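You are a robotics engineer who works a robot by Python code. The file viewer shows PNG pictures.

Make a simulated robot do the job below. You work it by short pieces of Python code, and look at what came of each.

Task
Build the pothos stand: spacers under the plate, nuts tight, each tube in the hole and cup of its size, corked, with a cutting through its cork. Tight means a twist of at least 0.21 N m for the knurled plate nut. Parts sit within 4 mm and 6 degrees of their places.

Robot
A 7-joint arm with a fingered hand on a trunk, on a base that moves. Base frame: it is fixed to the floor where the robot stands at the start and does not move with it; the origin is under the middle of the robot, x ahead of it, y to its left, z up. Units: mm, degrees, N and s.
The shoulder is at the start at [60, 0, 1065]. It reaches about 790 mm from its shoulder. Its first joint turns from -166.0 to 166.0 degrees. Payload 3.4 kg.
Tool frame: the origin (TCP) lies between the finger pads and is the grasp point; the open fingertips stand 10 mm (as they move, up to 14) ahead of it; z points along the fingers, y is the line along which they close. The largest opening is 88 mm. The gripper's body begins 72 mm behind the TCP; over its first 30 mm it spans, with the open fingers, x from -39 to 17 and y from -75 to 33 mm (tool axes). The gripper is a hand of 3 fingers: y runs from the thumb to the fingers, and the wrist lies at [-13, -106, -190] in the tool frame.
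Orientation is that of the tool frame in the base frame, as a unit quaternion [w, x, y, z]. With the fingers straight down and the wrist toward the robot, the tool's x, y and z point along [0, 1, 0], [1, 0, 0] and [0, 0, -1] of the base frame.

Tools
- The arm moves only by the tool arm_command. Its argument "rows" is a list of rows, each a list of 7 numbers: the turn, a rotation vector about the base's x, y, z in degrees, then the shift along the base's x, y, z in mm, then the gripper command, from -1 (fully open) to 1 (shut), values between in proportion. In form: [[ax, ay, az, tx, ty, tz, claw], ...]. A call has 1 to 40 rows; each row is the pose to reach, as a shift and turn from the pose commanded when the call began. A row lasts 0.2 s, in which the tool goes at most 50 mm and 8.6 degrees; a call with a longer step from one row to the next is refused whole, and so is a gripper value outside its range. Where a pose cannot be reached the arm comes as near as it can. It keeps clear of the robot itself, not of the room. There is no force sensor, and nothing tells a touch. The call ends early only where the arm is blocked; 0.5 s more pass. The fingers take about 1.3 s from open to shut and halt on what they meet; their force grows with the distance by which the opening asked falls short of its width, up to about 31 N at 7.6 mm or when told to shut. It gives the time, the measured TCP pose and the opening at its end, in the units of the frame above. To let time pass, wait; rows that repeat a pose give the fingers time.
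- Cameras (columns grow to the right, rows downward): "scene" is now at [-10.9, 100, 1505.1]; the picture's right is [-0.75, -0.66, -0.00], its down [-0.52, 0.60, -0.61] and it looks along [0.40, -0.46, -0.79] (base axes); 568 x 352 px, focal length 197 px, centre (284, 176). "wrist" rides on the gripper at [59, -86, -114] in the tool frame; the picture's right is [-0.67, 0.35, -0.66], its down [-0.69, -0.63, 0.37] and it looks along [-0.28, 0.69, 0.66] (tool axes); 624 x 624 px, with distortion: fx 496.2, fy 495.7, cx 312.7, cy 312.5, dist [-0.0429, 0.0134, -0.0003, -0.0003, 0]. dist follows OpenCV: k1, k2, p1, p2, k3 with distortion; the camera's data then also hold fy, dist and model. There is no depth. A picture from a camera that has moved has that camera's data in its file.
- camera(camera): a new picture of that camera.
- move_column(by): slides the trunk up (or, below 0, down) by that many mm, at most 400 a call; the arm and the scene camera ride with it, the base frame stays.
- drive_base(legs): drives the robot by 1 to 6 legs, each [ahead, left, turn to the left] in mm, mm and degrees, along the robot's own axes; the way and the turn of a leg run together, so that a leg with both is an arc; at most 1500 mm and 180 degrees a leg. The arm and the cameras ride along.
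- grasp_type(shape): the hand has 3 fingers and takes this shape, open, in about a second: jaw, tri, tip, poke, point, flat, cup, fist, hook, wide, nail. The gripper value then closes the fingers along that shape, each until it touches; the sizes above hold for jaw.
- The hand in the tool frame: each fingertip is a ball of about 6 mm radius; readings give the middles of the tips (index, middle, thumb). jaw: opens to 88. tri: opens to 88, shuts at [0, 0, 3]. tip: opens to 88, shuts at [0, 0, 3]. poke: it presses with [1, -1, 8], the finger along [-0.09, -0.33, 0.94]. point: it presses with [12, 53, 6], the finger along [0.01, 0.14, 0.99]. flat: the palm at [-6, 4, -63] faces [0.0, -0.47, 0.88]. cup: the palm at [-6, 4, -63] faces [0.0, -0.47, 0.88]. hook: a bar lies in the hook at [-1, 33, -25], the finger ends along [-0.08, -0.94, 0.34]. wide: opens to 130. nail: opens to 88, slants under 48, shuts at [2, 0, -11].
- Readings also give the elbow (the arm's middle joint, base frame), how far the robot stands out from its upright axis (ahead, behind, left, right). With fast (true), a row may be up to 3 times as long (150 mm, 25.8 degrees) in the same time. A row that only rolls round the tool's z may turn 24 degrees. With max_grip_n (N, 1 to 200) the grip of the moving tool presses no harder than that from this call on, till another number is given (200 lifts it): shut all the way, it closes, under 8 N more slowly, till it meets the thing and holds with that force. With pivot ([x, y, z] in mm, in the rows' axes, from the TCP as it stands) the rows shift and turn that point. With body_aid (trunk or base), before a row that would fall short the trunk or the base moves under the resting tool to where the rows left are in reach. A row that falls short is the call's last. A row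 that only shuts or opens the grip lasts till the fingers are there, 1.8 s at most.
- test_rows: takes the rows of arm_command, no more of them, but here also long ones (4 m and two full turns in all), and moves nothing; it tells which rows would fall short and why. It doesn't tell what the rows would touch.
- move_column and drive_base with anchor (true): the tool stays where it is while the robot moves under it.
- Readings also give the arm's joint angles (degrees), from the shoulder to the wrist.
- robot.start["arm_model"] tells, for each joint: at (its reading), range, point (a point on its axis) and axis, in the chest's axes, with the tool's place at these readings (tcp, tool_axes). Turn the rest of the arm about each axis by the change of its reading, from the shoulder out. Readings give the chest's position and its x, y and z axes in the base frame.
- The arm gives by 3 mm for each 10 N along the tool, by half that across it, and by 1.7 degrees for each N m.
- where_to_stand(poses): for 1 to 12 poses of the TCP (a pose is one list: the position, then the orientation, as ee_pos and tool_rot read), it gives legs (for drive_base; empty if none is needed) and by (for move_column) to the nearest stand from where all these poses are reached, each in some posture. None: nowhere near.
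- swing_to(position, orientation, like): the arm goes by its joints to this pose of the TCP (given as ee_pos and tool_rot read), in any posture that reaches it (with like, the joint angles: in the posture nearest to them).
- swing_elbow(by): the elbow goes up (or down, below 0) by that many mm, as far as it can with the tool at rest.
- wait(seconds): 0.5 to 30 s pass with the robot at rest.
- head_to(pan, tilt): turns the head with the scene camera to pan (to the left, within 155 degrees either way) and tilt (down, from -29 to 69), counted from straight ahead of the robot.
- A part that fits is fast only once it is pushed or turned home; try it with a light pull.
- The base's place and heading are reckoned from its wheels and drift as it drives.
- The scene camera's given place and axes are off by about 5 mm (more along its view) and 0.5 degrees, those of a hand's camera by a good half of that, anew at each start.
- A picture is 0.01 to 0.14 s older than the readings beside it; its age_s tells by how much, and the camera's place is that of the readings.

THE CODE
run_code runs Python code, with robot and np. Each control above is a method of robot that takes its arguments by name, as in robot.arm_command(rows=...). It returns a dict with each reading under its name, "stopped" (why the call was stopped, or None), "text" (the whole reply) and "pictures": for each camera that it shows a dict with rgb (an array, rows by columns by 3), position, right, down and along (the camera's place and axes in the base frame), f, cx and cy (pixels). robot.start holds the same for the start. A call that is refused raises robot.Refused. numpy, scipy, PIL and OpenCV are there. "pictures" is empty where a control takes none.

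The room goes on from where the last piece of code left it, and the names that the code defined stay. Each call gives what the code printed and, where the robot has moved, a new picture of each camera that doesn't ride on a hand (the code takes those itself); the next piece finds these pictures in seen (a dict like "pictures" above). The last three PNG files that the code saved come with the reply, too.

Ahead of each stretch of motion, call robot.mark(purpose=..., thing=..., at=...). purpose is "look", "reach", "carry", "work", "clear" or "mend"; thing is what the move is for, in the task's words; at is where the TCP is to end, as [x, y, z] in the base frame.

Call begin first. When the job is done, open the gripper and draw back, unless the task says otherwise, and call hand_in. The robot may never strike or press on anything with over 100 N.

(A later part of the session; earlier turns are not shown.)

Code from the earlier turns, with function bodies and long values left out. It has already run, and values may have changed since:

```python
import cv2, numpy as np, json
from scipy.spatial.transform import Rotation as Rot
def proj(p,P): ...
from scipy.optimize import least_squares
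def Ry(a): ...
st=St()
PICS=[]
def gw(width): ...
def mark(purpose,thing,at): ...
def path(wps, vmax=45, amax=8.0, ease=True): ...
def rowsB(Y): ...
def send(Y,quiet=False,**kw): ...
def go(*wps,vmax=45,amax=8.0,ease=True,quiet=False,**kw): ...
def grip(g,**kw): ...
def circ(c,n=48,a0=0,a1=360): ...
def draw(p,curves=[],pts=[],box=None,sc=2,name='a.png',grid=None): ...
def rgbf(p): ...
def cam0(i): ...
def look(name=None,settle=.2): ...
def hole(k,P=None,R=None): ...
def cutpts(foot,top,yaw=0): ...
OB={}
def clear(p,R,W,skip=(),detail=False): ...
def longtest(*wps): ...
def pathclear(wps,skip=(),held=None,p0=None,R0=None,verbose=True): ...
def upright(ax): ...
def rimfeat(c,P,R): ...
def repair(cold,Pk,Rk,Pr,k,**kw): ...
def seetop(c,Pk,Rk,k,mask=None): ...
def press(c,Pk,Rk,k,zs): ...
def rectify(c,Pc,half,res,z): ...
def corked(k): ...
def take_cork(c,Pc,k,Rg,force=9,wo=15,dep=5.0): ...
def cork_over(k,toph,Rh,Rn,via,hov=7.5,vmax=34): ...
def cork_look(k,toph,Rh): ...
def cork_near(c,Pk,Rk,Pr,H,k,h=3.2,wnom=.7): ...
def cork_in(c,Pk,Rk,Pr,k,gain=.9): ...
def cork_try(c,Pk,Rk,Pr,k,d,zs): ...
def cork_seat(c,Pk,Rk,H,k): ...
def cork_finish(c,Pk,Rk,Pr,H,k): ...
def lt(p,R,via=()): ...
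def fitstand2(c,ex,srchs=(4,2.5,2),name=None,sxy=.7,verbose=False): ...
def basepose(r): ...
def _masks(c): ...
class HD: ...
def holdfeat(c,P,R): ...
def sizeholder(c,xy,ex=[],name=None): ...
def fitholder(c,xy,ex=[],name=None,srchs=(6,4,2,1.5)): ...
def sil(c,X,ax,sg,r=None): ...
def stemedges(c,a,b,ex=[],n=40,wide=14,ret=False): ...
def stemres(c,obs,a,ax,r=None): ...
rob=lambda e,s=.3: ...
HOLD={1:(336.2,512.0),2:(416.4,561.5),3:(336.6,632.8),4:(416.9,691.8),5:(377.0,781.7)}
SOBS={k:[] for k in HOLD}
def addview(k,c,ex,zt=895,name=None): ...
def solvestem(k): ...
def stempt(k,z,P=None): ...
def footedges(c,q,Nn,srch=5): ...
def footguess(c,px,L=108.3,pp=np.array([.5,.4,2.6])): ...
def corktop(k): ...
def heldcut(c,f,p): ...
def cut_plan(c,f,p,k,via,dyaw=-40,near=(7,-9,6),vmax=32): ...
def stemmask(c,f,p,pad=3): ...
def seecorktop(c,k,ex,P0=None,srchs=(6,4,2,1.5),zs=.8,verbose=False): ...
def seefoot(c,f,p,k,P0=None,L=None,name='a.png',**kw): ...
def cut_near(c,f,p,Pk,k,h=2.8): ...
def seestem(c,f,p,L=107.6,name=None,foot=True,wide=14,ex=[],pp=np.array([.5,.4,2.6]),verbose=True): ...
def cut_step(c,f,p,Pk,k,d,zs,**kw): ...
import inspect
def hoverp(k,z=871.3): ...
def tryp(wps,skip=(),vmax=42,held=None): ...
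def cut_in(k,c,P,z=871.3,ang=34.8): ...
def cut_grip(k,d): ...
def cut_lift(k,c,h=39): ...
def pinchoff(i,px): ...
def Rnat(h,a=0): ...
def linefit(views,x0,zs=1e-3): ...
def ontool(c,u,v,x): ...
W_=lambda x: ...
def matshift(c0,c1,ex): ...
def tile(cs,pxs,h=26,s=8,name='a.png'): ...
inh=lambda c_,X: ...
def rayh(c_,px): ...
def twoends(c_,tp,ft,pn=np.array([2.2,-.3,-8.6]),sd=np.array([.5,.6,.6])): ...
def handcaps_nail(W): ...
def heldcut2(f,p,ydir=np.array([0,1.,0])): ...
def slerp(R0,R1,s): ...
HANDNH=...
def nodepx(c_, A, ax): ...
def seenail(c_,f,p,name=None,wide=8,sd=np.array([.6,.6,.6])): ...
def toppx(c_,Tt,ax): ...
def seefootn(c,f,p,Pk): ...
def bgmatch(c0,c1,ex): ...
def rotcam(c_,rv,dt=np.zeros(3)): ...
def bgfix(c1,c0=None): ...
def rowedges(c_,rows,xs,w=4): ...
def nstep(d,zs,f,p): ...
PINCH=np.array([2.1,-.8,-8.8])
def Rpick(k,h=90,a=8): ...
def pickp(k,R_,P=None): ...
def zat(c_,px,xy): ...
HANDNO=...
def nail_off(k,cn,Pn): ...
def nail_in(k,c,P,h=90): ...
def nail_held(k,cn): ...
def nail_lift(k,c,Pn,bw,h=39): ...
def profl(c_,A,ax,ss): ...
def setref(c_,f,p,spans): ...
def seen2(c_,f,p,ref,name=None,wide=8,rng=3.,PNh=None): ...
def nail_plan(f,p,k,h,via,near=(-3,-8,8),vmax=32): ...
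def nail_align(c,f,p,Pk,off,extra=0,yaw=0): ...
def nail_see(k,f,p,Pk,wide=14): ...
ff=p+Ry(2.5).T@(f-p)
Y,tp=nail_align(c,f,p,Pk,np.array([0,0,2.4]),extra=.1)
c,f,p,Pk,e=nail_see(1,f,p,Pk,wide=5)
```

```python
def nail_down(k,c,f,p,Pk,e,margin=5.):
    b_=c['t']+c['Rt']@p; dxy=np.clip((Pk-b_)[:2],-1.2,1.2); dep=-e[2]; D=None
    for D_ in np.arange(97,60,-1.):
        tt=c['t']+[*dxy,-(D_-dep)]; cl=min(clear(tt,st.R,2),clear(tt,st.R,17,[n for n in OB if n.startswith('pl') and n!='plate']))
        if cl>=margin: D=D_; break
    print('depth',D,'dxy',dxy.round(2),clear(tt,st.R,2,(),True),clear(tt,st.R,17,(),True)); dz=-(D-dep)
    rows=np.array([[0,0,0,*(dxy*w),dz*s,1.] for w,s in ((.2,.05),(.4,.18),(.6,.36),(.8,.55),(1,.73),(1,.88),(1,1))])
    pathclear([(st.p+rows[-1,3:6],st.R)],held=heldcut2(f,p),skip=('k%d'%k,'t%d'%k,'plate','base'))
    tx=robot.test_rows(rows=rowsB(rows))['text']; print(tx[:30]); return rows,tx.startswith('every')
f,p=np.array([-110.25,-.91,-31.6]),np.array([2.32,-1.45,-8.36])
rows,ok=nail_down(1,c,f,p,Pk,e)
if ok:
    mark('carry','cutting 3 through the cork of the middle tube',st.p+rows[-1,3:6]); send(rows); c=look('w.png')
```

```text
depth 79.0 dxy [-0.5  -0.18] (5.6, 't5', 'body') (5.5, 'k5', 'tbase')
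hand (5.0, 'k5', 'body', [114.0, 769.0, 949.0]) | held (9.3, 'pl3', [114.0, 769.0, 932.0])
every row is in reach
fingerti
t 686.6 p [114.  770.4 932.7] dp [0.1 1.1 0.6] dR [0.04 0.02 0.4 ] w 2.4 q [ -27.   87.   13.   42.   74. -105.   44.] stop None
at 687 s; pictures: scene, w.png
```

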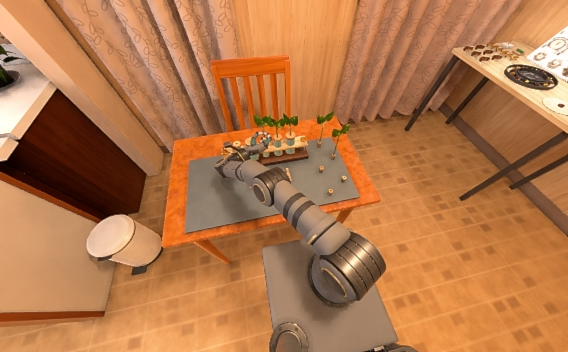

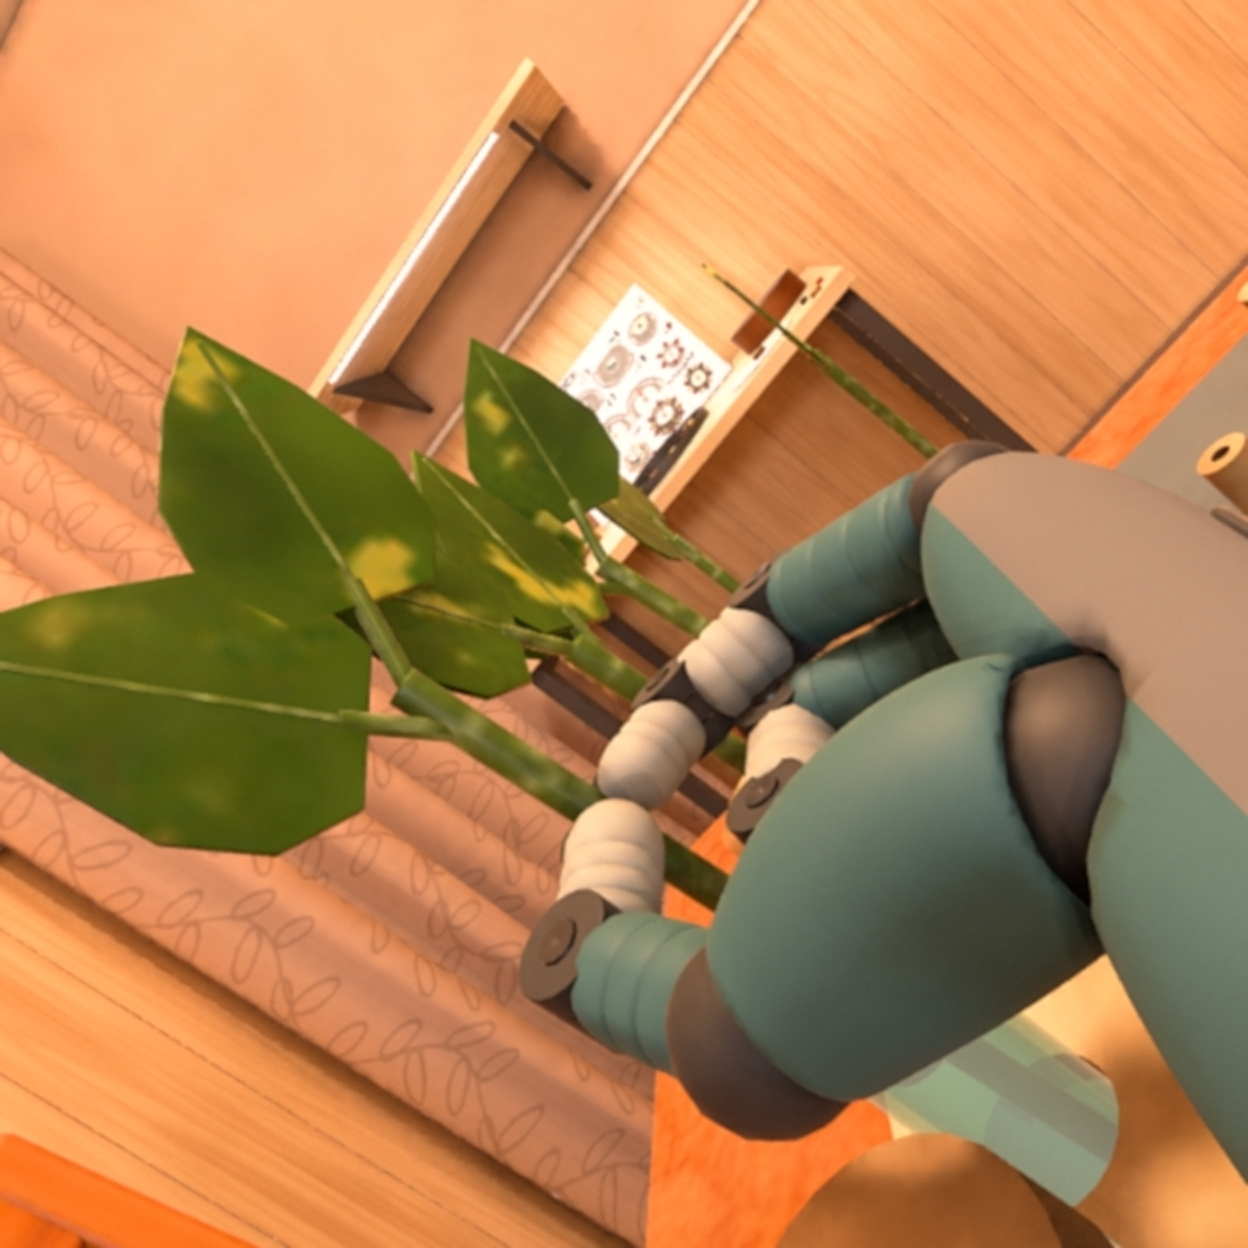

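```python
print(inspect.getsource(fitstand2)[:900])
def upperline(c_,b,ax0,ex,lo=-28,hi=24):
    obs=stemedges(c_,b+ax0*lo,b+ax0*hi,ex,n=70,wide=10); o=c_['position']; n_=np.cross(ax0,b-o); n_/=np.linalg.norm(n_)
    so=least_squares(lambda x:rob(stemres(c_,obs,b+n_*x[0],(ax0+n_*x[1])/np.linalg.norm(ax0+n_*x[1]),2.8)),[0,0.]); print('n',n_.round(2),'off',so.x[0].round(2),'tilt along n',np.degrees(so.x[1]).round(2),[len(o_[1]) for o_ in obs]); return obs,n_,so.x
b_=c['t']+c['Rt']@p; print('pinch-cork',b_-Pk)
obs,n_,x_=upperline(c,b_,np.array([0,0,1.]),[HANDNH[0][[0,1,2,3,4,5,6,7,8,9,10,11,12,13,14,15,16,17]]])
draw(c,[np.linspace(Pk-[0,0,99],Pk+[0,0,68],40),circ([*hole(1)[:2],848.3,12.05],24),circ([*corktop(5),22.95],40)],[o[2] for o in obs],box=(170,300,624,624),sc=3,name='a.png');
```

```text
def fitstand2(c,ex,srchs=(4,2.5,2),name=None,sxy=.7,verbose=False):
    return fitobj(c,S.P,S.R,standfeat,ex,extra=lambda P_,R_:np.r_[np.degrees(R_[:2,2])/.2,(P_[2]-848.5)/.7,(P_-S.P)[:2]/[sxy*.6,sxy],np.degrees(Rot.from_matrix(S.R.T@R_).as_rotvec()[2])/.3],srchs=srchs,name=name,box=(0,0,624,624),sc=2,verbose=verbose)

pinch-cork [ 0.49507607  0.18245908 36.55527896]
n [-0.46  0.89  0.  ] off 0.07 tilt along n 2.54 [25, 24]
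at 687 s; pictures: a.png
```

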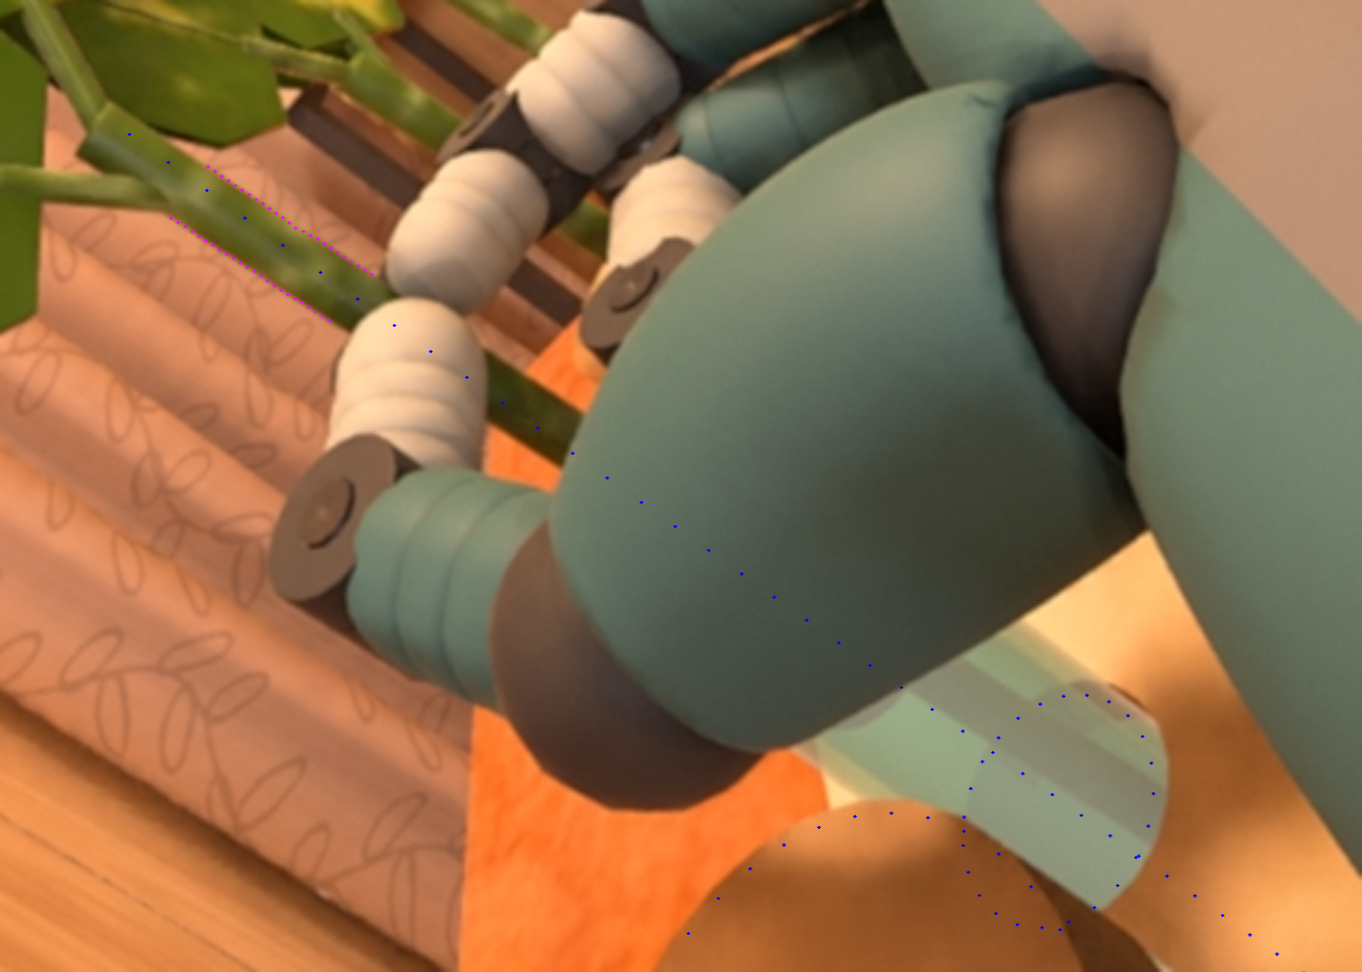

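```python
def leafrot(c0,c1,f,p,roll=0):
    ax=(p-f)/np.linalg.norm(p-f); e1=np.array([0,1.,0]); e1-=ax*(e1@ax); e1/=np.linalg.norm(e1); e1=Rot.from_rotvec(ax*np.radians(roll)).apply(e1); nrm=np.cross(ax,e1)
    I0=rgbf(PICS[c0['i']]); G=((I0[...,1]>.85*I0[...,0])&(I0[...,2]<.6*I0[...,1])).astype(np.uint8); G[:,296:]=0; G[440:]=0; G[:330,228:]=0
    G=cv2.morphologyEx(G,cv2.MORPH_CLOSE,np.ones((25,25),np.uint8)); M=cv2.erode(G,np.ones((9,9),np.uint8))*255
    g0=c0['rgb'][...,0].copy(); g1=c1['rgb'][...,0].copy(); q0=cv2.goodFeaturesToTrack(g0,40,.03,7,mask=M)
    hp=lambda g:np.clip(128+3*(g.astype(float)-cv2.GaussianBlur(g.astype(float),(0,0),6)),0,255).astype(np.uint8)
    q1,ok,_=cv2.calcOpticalFlowPyrLK(hp(g0),hp(g1),q0,None,winSize=(17,17),maxLevel=2); ok=ok[:,0]>0; X=[]
    for q in q0[ok,0]:
        o,d=rayh(c0,q); X.append(o+d*((p-o)@nrm)/(d@nrm))
    X=np.array(X)
    def res(x): return np.r_[(proj(c1,c1['t']+(p+x[3:]+Rot.from_rotvec(np.radians(x[:3])).apply(X-p))@c1['Rt'].T)-q1[ok,0]).ravel()/.4,x[3:]/.4]
    so=least_squares(res,np.zeros(6),loss='cauchy'); ax1=Rot.from_rotvec(np.radians(so.x[:3])).apply(ax)
    print('rot in hand',so.x.round(2),'sd',np.sqrt(np.diag(np.linalg.inv(so.jac.T@so.jac))).round(2),'n',ok.sum(),'res',(np.median(np.abs(so.fun))*.4).round(2),'world tilt',np.degrees((c1['Rt']@ax1)[:2]).round(2)); return q0[ok,0],q1[ok,0],c1['Rt']@ax1
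for r_ in (0,15,-15): q0,q1,axw=leafrot(cam0(263),c,f,p,r_)
draw(c,[],[q0,q1],box=(0,140,320,440),sc=3.5,name='a.png');
```

```text
rot in hand [ 0.12 -1.85 -2.2  -0.5   0.08 -0.1 ] sd [0.52 0.33 0.18 0.09 0.24 0.35] n 19 res 0.5 world tilt [-0.9   2.65]
rot in hand [ 0.55 -1.79 -2.15 -0.51  0.1  -0.06] sd [0.31 0.26 0.17 0.08 0.24 0.33] n 19 res 0.51 world tilt [-0.98  2.6 ]
rot in hand [-0.69 -1.97 -2.25 -0.49  0.01 -0.15] sd [0.93 0.43 0.2  0.1  0.24 0.38] n 19 res 0.49 world tilt [-0.72  2.71]
at 687 s; pictures: a.png
```

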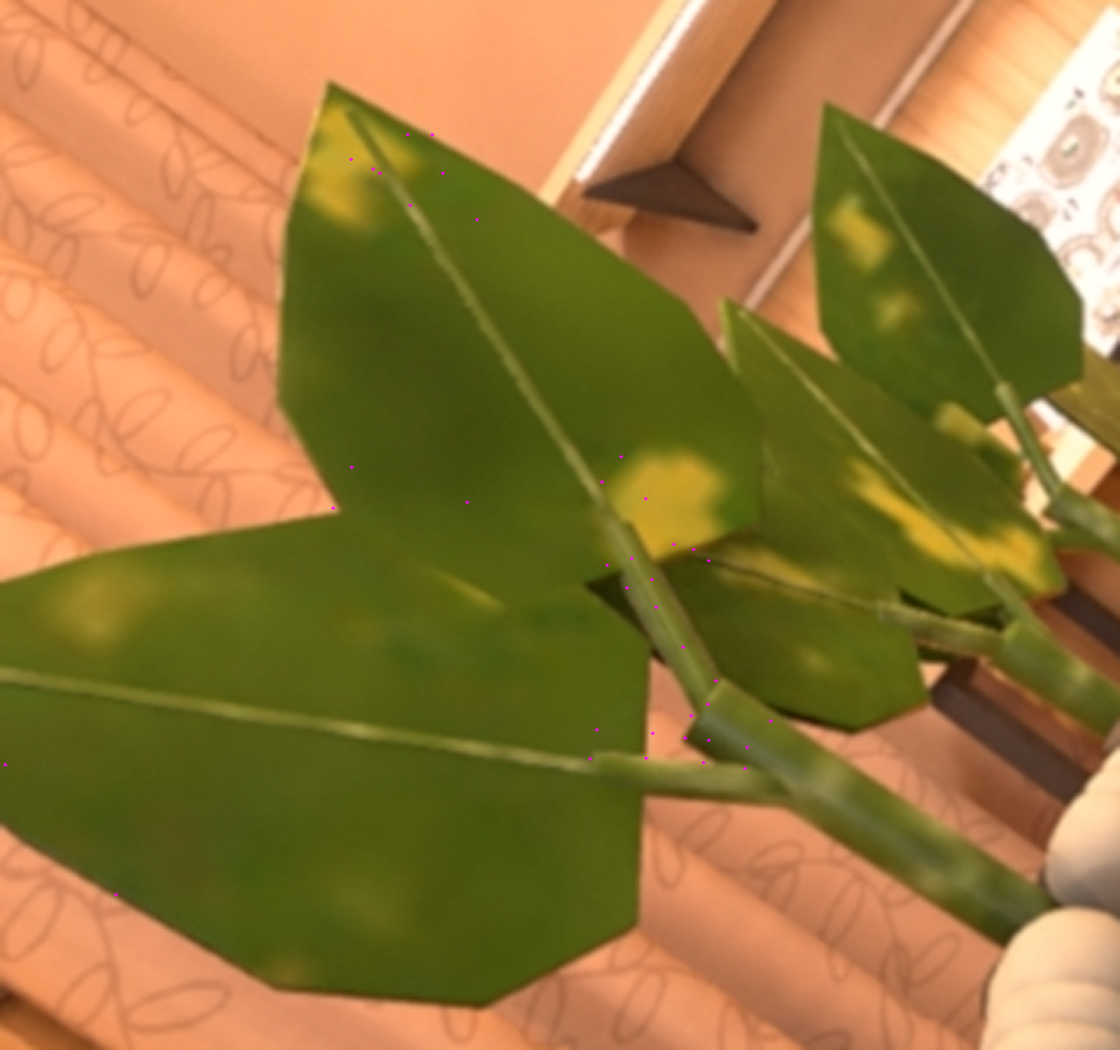

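```python
Q=upright(axw); tR=Q@st.R; tp=st.p+st.R@p-tR@p+np.array([.2,-.4,0]); print(clear(tp+c['t']-st.p,tR,17,(),True),clear(tp+c['t']-st.p,tR,2,(),True))
cl=clear(tp+c['t']-st.p,tR,17); tp=tp+[0,0,max(0,4.5-cl)]; print(tp-st.p)
mark('carry','cutting 3 upright in its cork',tp); go((tp,tR),vmax=5,amax=1.6,ease=False); cB=c; c=look('w.png'); q0,q1,axw=leafrot(cam0(263),c,f,p)
```

```text
(3.7, 't5', 'body') (3.7, 't5', 'body')
[ 0.19396393 -0.37730937  1.08279904]
t 687.5 p [114.6 770.2 931.7] dp [ 0.6  1.2 -1.5] dR [-0.2  -0.1   0.43] w 2.7 q [ -27.   88.   13.   39.   74. -105.   46.] stop None
rot in hand [ 1.66 -0.97 -2.65 -0.53 -0.24 -0.03] sd [1.39 0.52 0.59 0.09 0.44 0.37] n 19 res 1.09 world tilt [-1.35 -0.44]
at 688 s; pictures: scene, w.png
```

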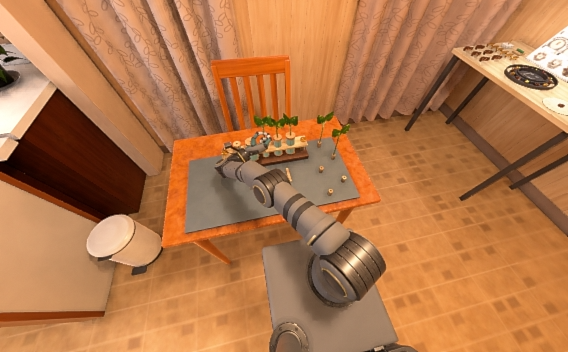

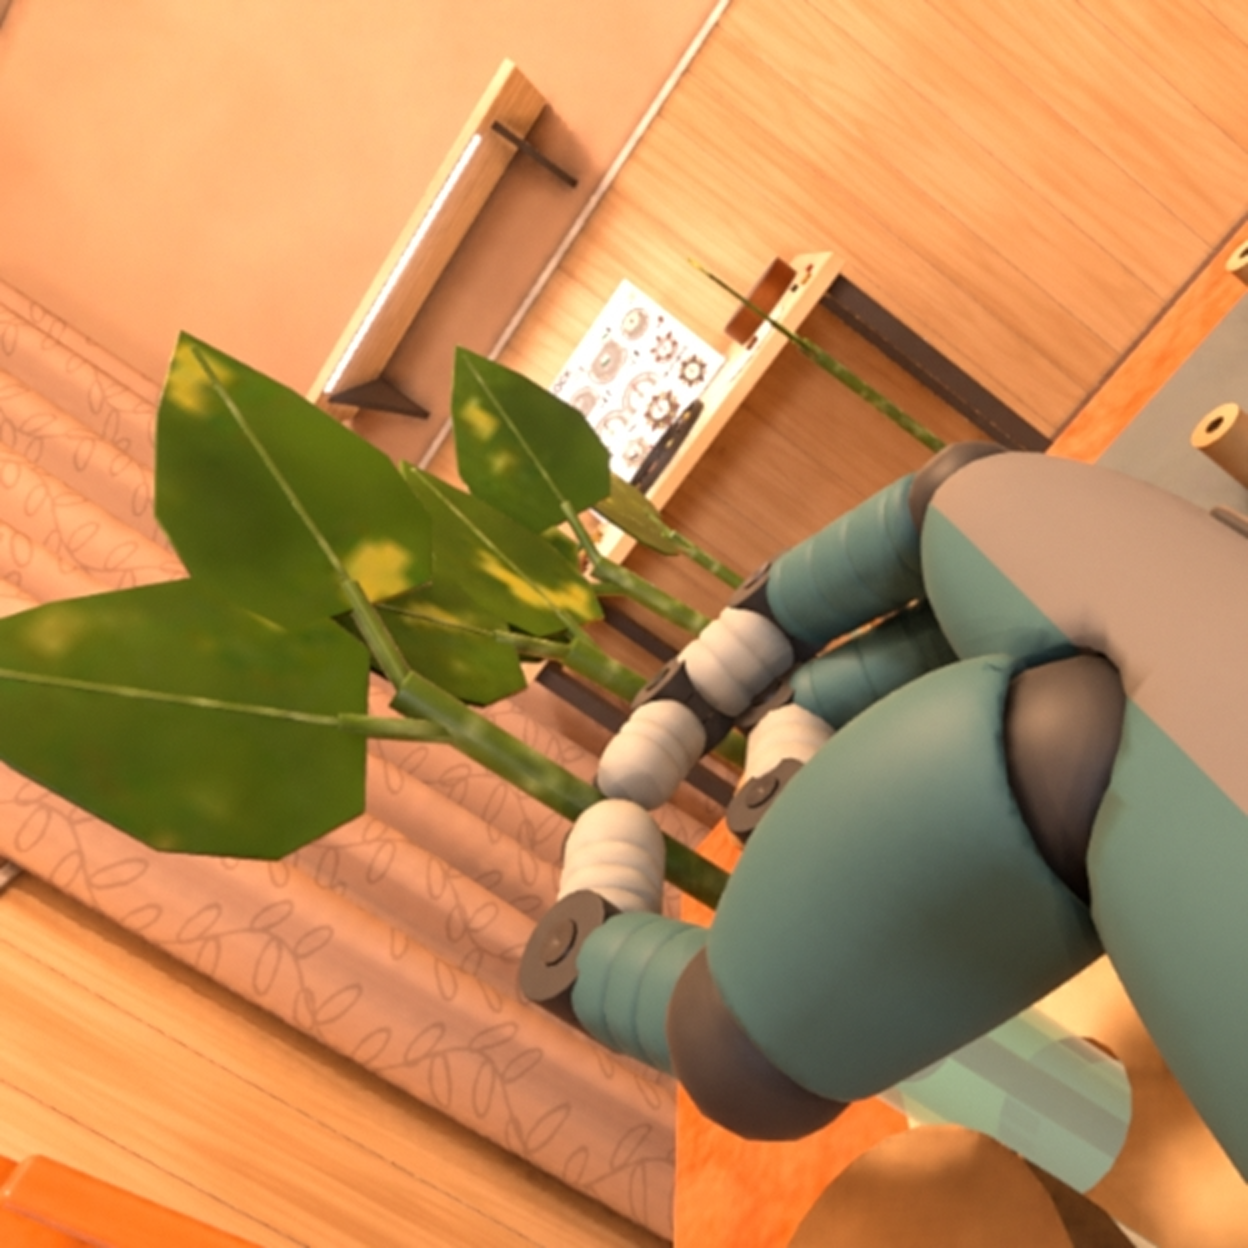

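```python
p0=st.p.copy(); fw=st.R[:,2]*[1,1,0]; fw/=np.linalg.norm(fw)
mark('clear','cutting in the middle tube',p0-fw*45); grip(gw(17)); c=look('w.png')
h1=corktop(1); OB['pl1']=cutpts([h1[0],h1[1],796.5],[h1[0],h1[1],944],yaw=-28)
LG=111.; Rk_=Rpick(4,90,0); tg=pickp(4,Rk_); hv=tg-[0,30,0]
wps=[(p0-fw*16+[0,0,1],st.R,gw(18)),(p0-fw*46+[4,-4,4],slerp(st.R,Rk_,.1),gw(20)),((150,672,925),slerp(st.R,Rk_,.5),gw(22)),((280,655,895),slerp(st.R,Rk_,.95),gw(22)),(hv+[-35,-2,4],Rk_,gw(22)),(hv,Rk_,gw(22))]
Y=tryp(wps,skip=('pl1',),vmax=36); pathclear(wps[1:],p0=wps[0][0],R0=st.R); pathclear(wps[:1]); print(longtest((hv,Rk_),(tg,Rk_),(tg+[0,0,40],Rk_))[:200],clear(tg,Rk_,20,('cut4',),True))
```

```text
t 688.7 p [114.7 770.2 931.9] dp [ 0.7  1.3 -1.3] dR [-0.2  -0.1   0.43] w 17.1 q [ -27.   88.   13.   39.   74. -105.   46.] stop None
hand (8.5, 'k5', 'tbase', [110.0, 761.0, 934.0]) | held None
13 every row is in reach fingertips at the last pose, as now bent (base frame): [[445.0, -652.0, 874.0], [423.0, -625.0, 865.0], [455.0, -626.0, 874.0]]
 q [ -6.  64. -23. 117.  30. -78. 107.   0.] elbow max 126.0
hand (14.9, 'k5', 'tbase', [102.0, 747.0, 935.0]) | held None
hand (4.9, 'pl1', 'ttip', [110.0, 762.0, 934.0]) | held None
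every row is in reach (23.1, 'hold1', 'wrist')
at 689 s; pictures: scene, w.png
```

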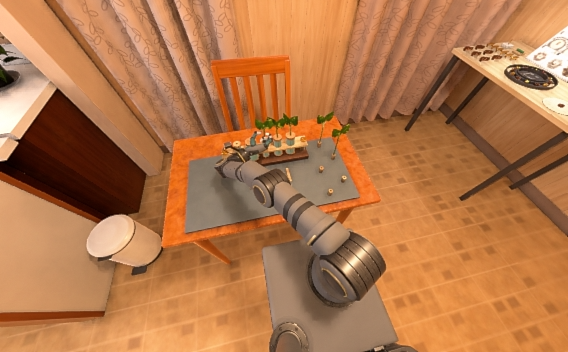

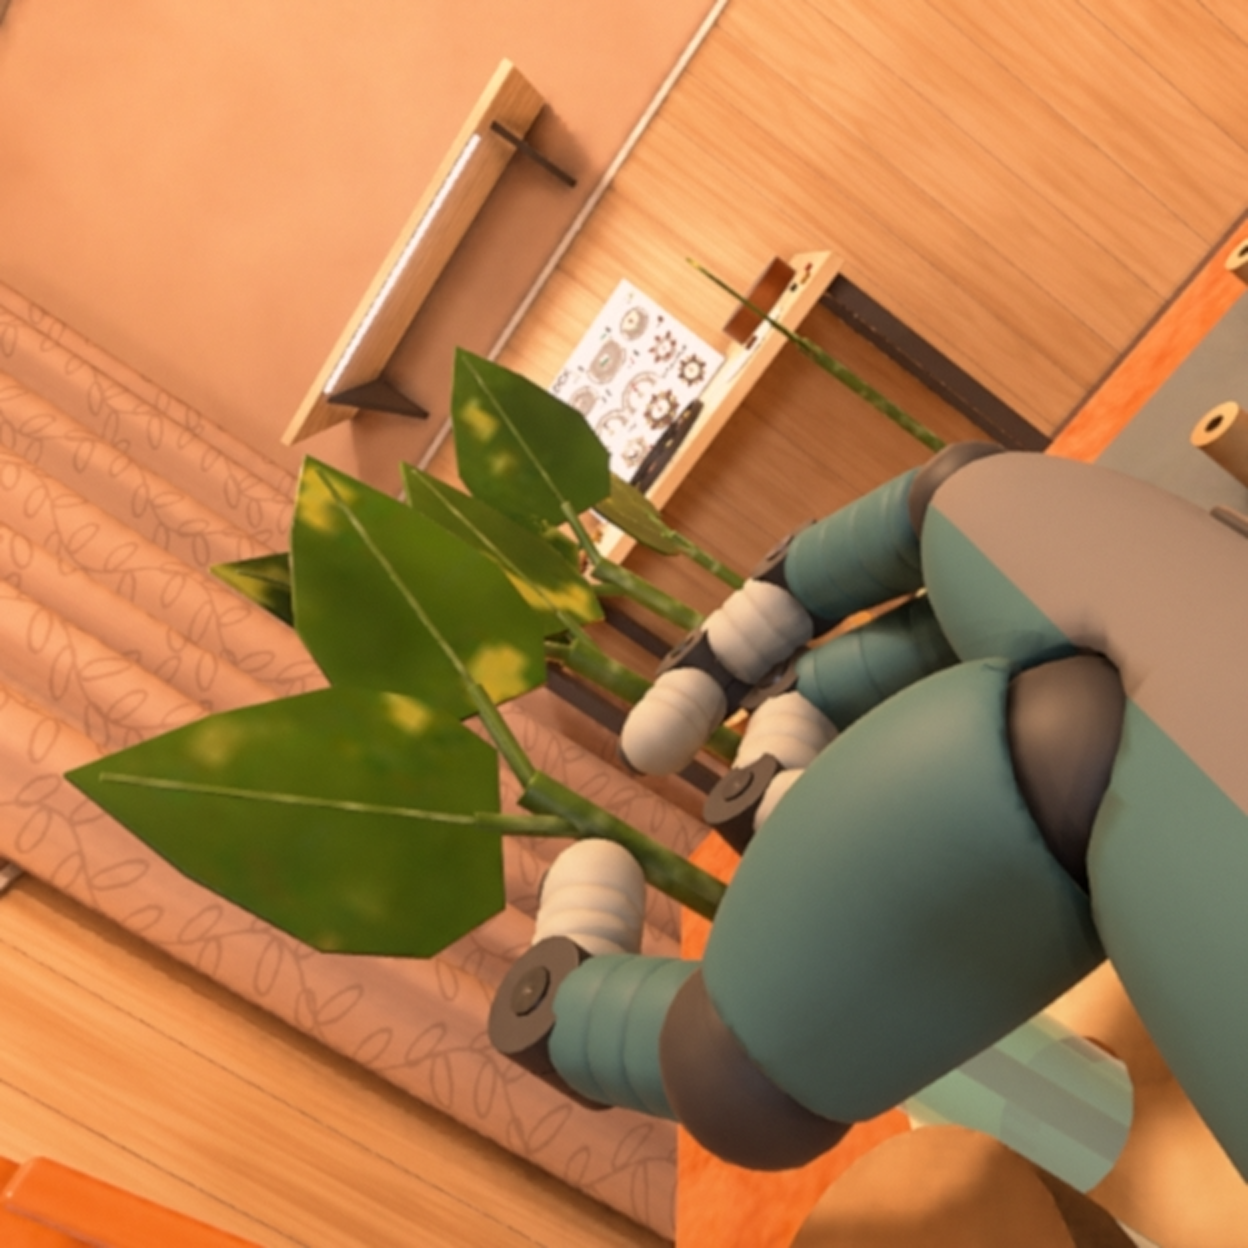

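```python
wps[0]=(p0-fw*16,st.R,gw(19)); Y=path(wps,vmax=36); print(Y[:2].round(1),robot.test_rows(rows=rowsB(Y))['text'][:25])
mark('reach','cutting 4',hv); send(Y); c=look('w.png'); cur=4
P=addview(4,c,HANDNO); print(P.round(2)); solvestem(4)
try: print(addview(5,c,HANDNO).round(2)); solvestem(5)
except Exception as ex: print(ex)
```

```text
[[ -0.    0.    0.   -8.1 -15.    0.    0.6]
 [ -1.7   0.1   3.2 -17.8 -47.1   4.    0.5]] every row is in reach
fin
t 692.2 p [417.3 671.6 872. ] dp [ 0.8 -0.3 -0.1] dR [-0.12  0.23  0.07] w 21.3 q [ -4.  63. -21. 118.  29. -80. 105.] stop None
[417.74 691.27 792.86]
4 off [-0.41  0.3 ] lean deg [-0.64  0.79] sd [0.15 0.23] r 2.83 [(168, 28, np.float64(0.23)), (235, 61, np.float64(0.15)), (255, 80, np.float64(0.17)), (267, 24, np.float64(0.19))]
[377.  781.7 793. ]
5 off [-0.01  0.26] lean deg [2.31 1.36] sd [0.14 0.13] r 2.83 [(151, 80, np.float64(0.21)), (203, 80, np.float64(0.29)), (235, 72, np.float64(1.38)), (255, 53, np.float64(0.54)), (267, 58, np.float64(2.04))]
at 692 s; pictures: scene, w.png
```

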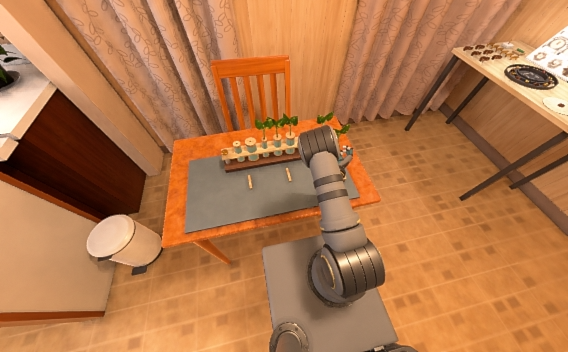

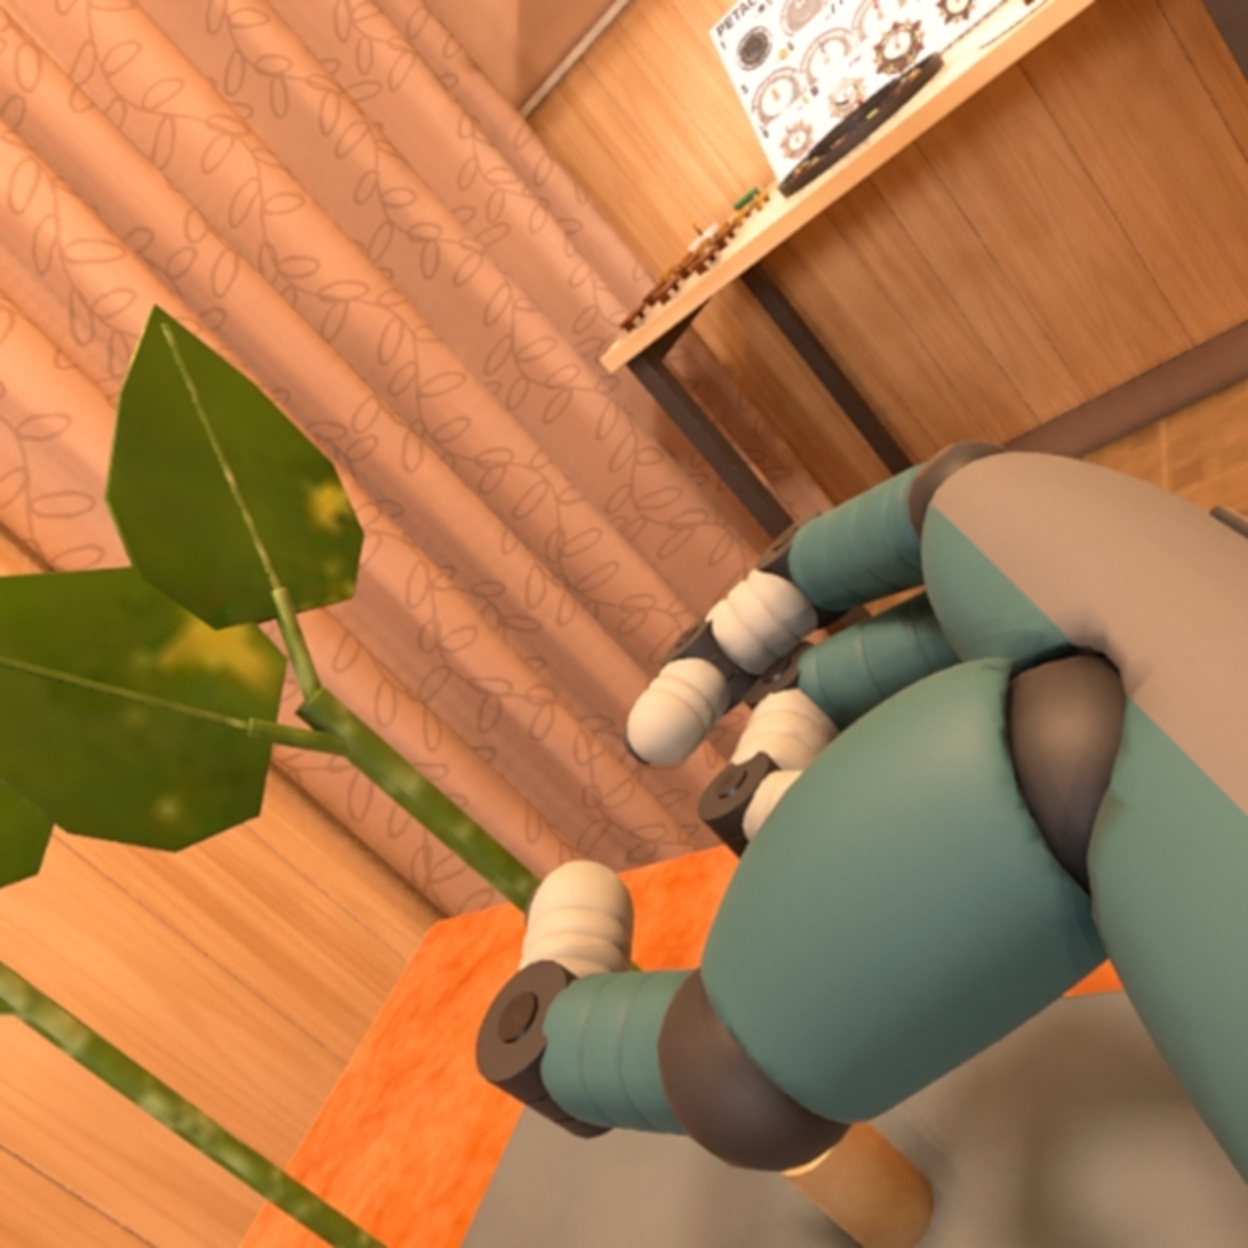

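```python
SOBS[5]=SOBS[5][:-1]; solvestem(5)
def nail_in(k,c,P,h=90,a=0):
    Rk_=Rpick(k,h,a); Pm=(2*P+np.r_[HOLD[k],793.])/3; tg=pickp(k,Rk_,Pm)-.8*(c['t']-st.p); mark('reach','cutting %d'%k,tg); d=tg-st.p
    go((st.p+d*[.85,.55,.85],Rk_,gw(19)),(tg,Rk_,gw(16)),vmax=13); cn=look('w.png'); Pn=fitholder(cn,HOLD[k],HANDNO); print('holder',Pn.round(2),'dev',(cn['t']-st.p).round(2))
    return cn,Pn,nail_off(k,cn,Pn)
c,P,d=nail_in(4,c,P)
```

```text
5 off [0.44 0.4 ] lean deg [0.78 0.79] sd [0.17 0.12] r 2.82 [(151, 80, np.float64(0.17)), (203, 80, np.float64(0.17)), (235, 72, np.float64(0.13)), (255, 53, np.float64(0.19))]
t 693.6 p [415.9 701.9 871.9] dp [-0.6 -0.2 -0.3] dR [-0.05  0.31  0.07] w 17.3 q [ -5.  64. -21. 111.  30. -75. 102.] stop None
holder [417.89 690.09 793.45] dev [ 0.48 -0.38 -0.16]
stem-pinch (model) [ 0.4  -1.47  0.45] (picture) [ 0.36 -1.44  0.45] in hand [  2.53  -0.44 -10.25] L 110.5 [43, 45]
at 694 s; pictures: scene, w.png
```

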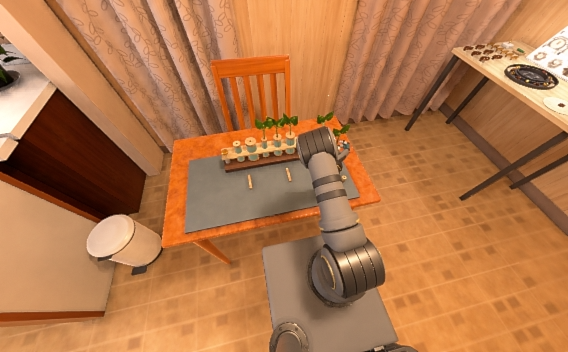

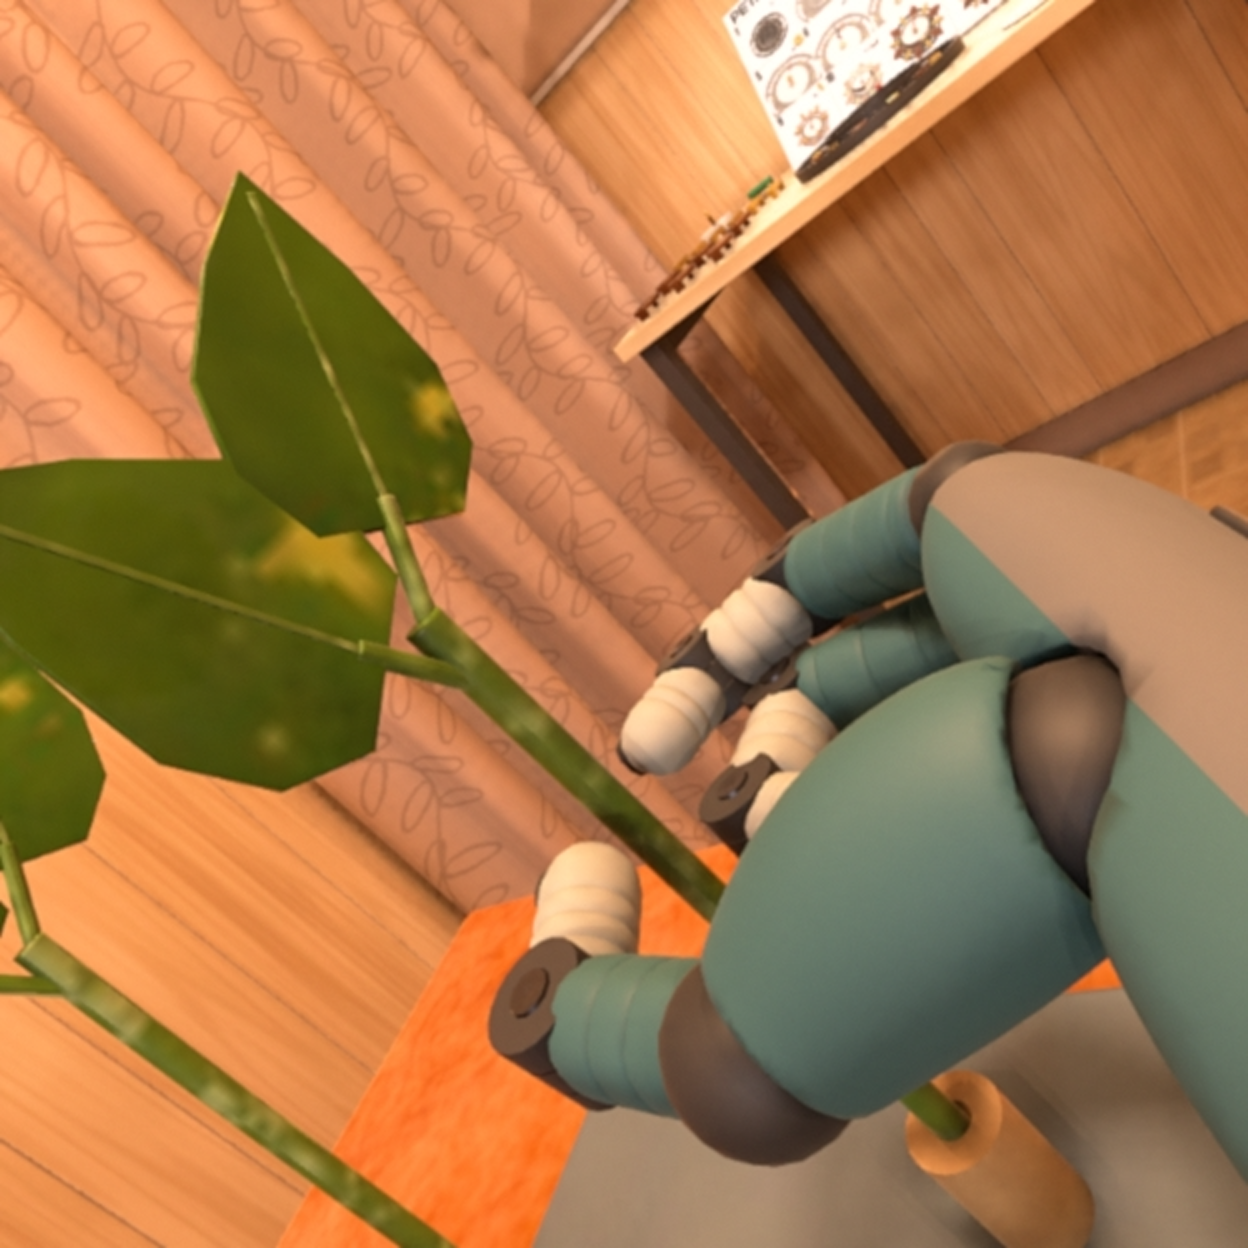

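```python
send(np.array([[0,0,0,0.1,-1.4,0,gw(12)]])); c=look('w.png'); P=fitholder(c,HOLD[4],HANDNO); print('holder',P.round(2),'dev',(c['t']-st.p).round(2)); d=nail_off(4,c,P)
```

```text
t 694.5 p [416.7 701.6 870.8] dp [ 0.1  0.9 -1.4] dR [-0.05  0.31  0.07] w 14.9 q [ -4.  64. -21. 112.  30. -75. 102.] stop None
holder [417.42 690.85 793.35] dev [ 0.34  0.54 -0.62]
stem-pinch (model) [-0.01 -0.25  0.35] (picture) [-0.06 -0.2   0.35] in hand [ 2.45 -0.86 -9.01] L 110.1 [45, 35]
at 694 s; pictures: scene, w.png
```

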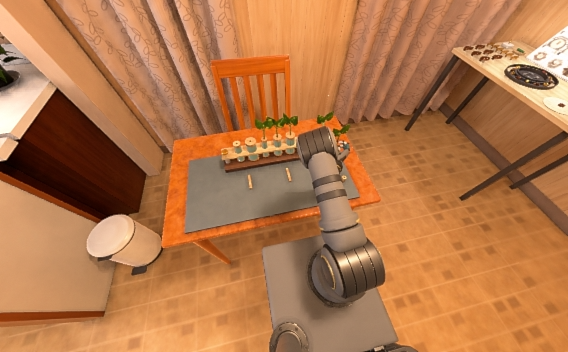

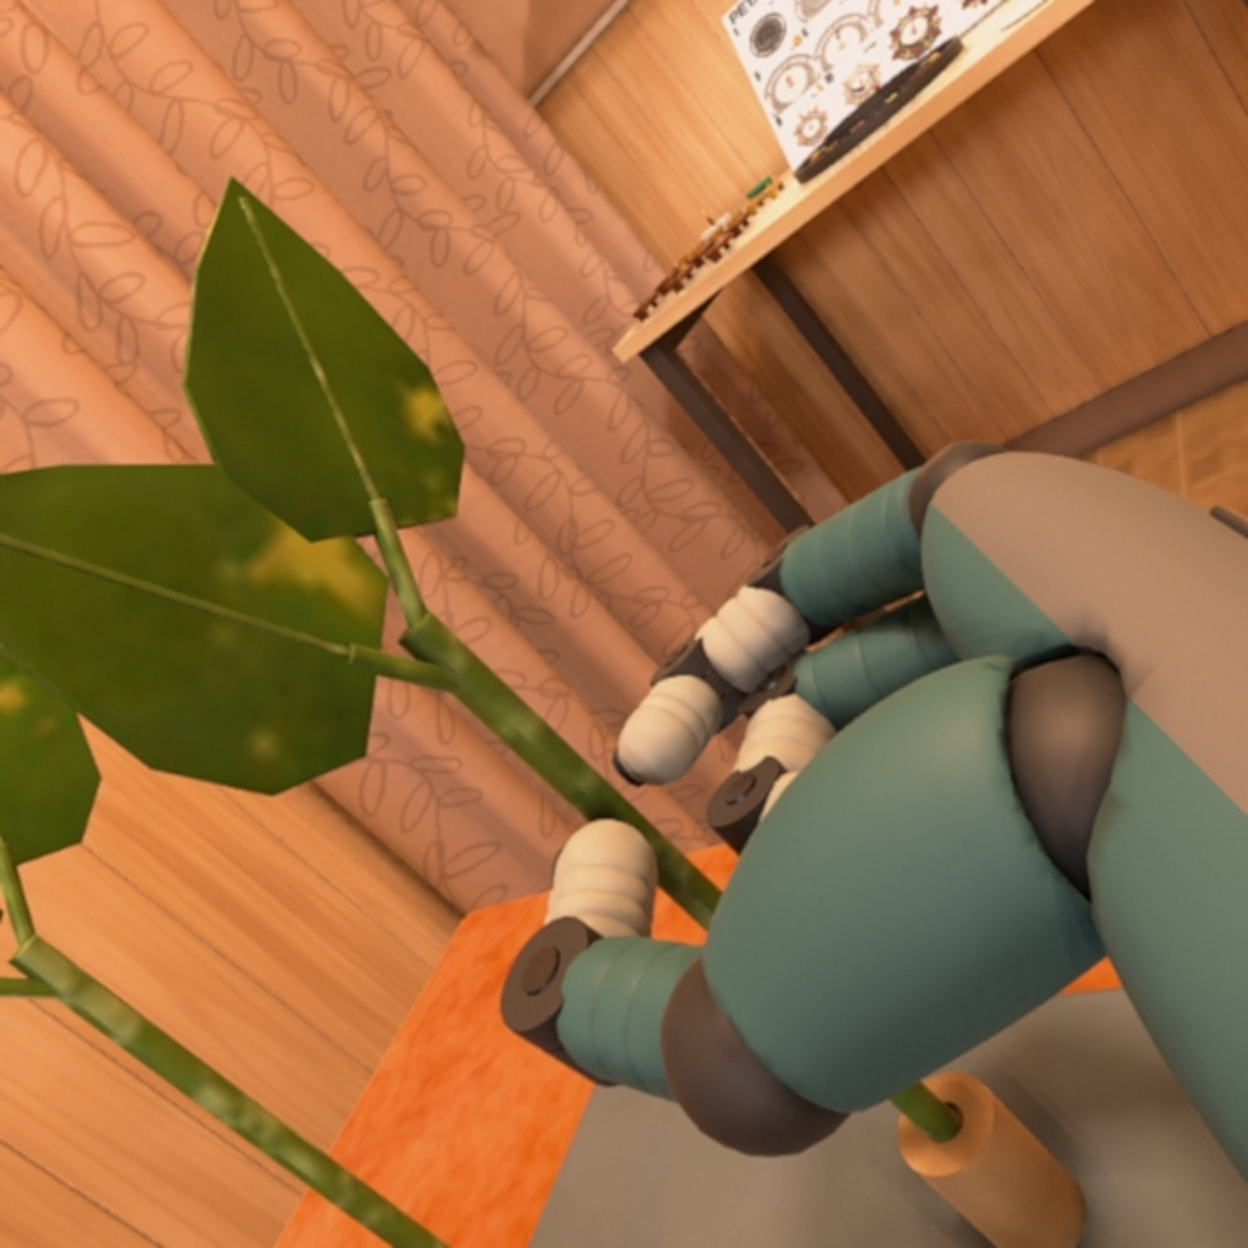

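```python
grip(1.,max_grip_n=5); cg=look('a.png'); Pn,bw=nail_held(4,cg)
if np.linalg.norm(inh(cg,bw)-PINCH)<.9:
    f0,p0_=seen2(cg,inh(cg,Pn-[0,0,29.7]),inh(cg,bw),[]); ref0=setref(cg,f0,p0_,[(120,145)])
    c,Ls=nail_lift(4,cg,Pn,bw); f,p=seen2(c,f0,p0_,ref0,'a.png',wide=18); print('angle about y',np.degrees(np.arcsin((f-p)[2]/Ls)).round(2))
```

```text
t 695.9 p [416.7 701.7 870.8] dp [ 0.1  1.  -1.4] dR [-0.05  0.31  0.07] w 1.9 q [ -4.  64. -21. 112.  30. -75. 102.] stop None
holder [417.51 690.96 793.2 ] pinch in hand [ 2.1  -1.05 -8.61] n [-0.01 -0.79  0.61] off 0.32 L 110.28 [22, 24]
pic 270 foot [-108.18    0.13   -8.97] pinch [ 2.1  -1.07 -8.61] r 2.83 px [518.5 604.4] tilt [-1.22  0.94] match [] [33, 41]
tilt [-0.89  0.92]
t 697.4 p [416.2 702.8 911.2] dp [0.2 1.5 0. ] dR [-0.05  0.31  0.07] w 1.6 q [ -6.  56. -23. 116.  28. -72. 101.] stop None
pic 271 foot [-107.98    3.87  -11.21] pinch [ 2.15 -1.15 -8.56] r 2.79 px [524.9 593.4] tilt [-3.17  2.14] match [(np.float64(0.0), np.float64(0.99))] [59, 60]
angle about y -1.38
at 697 s; pictures: scene, w.png, a.png
```

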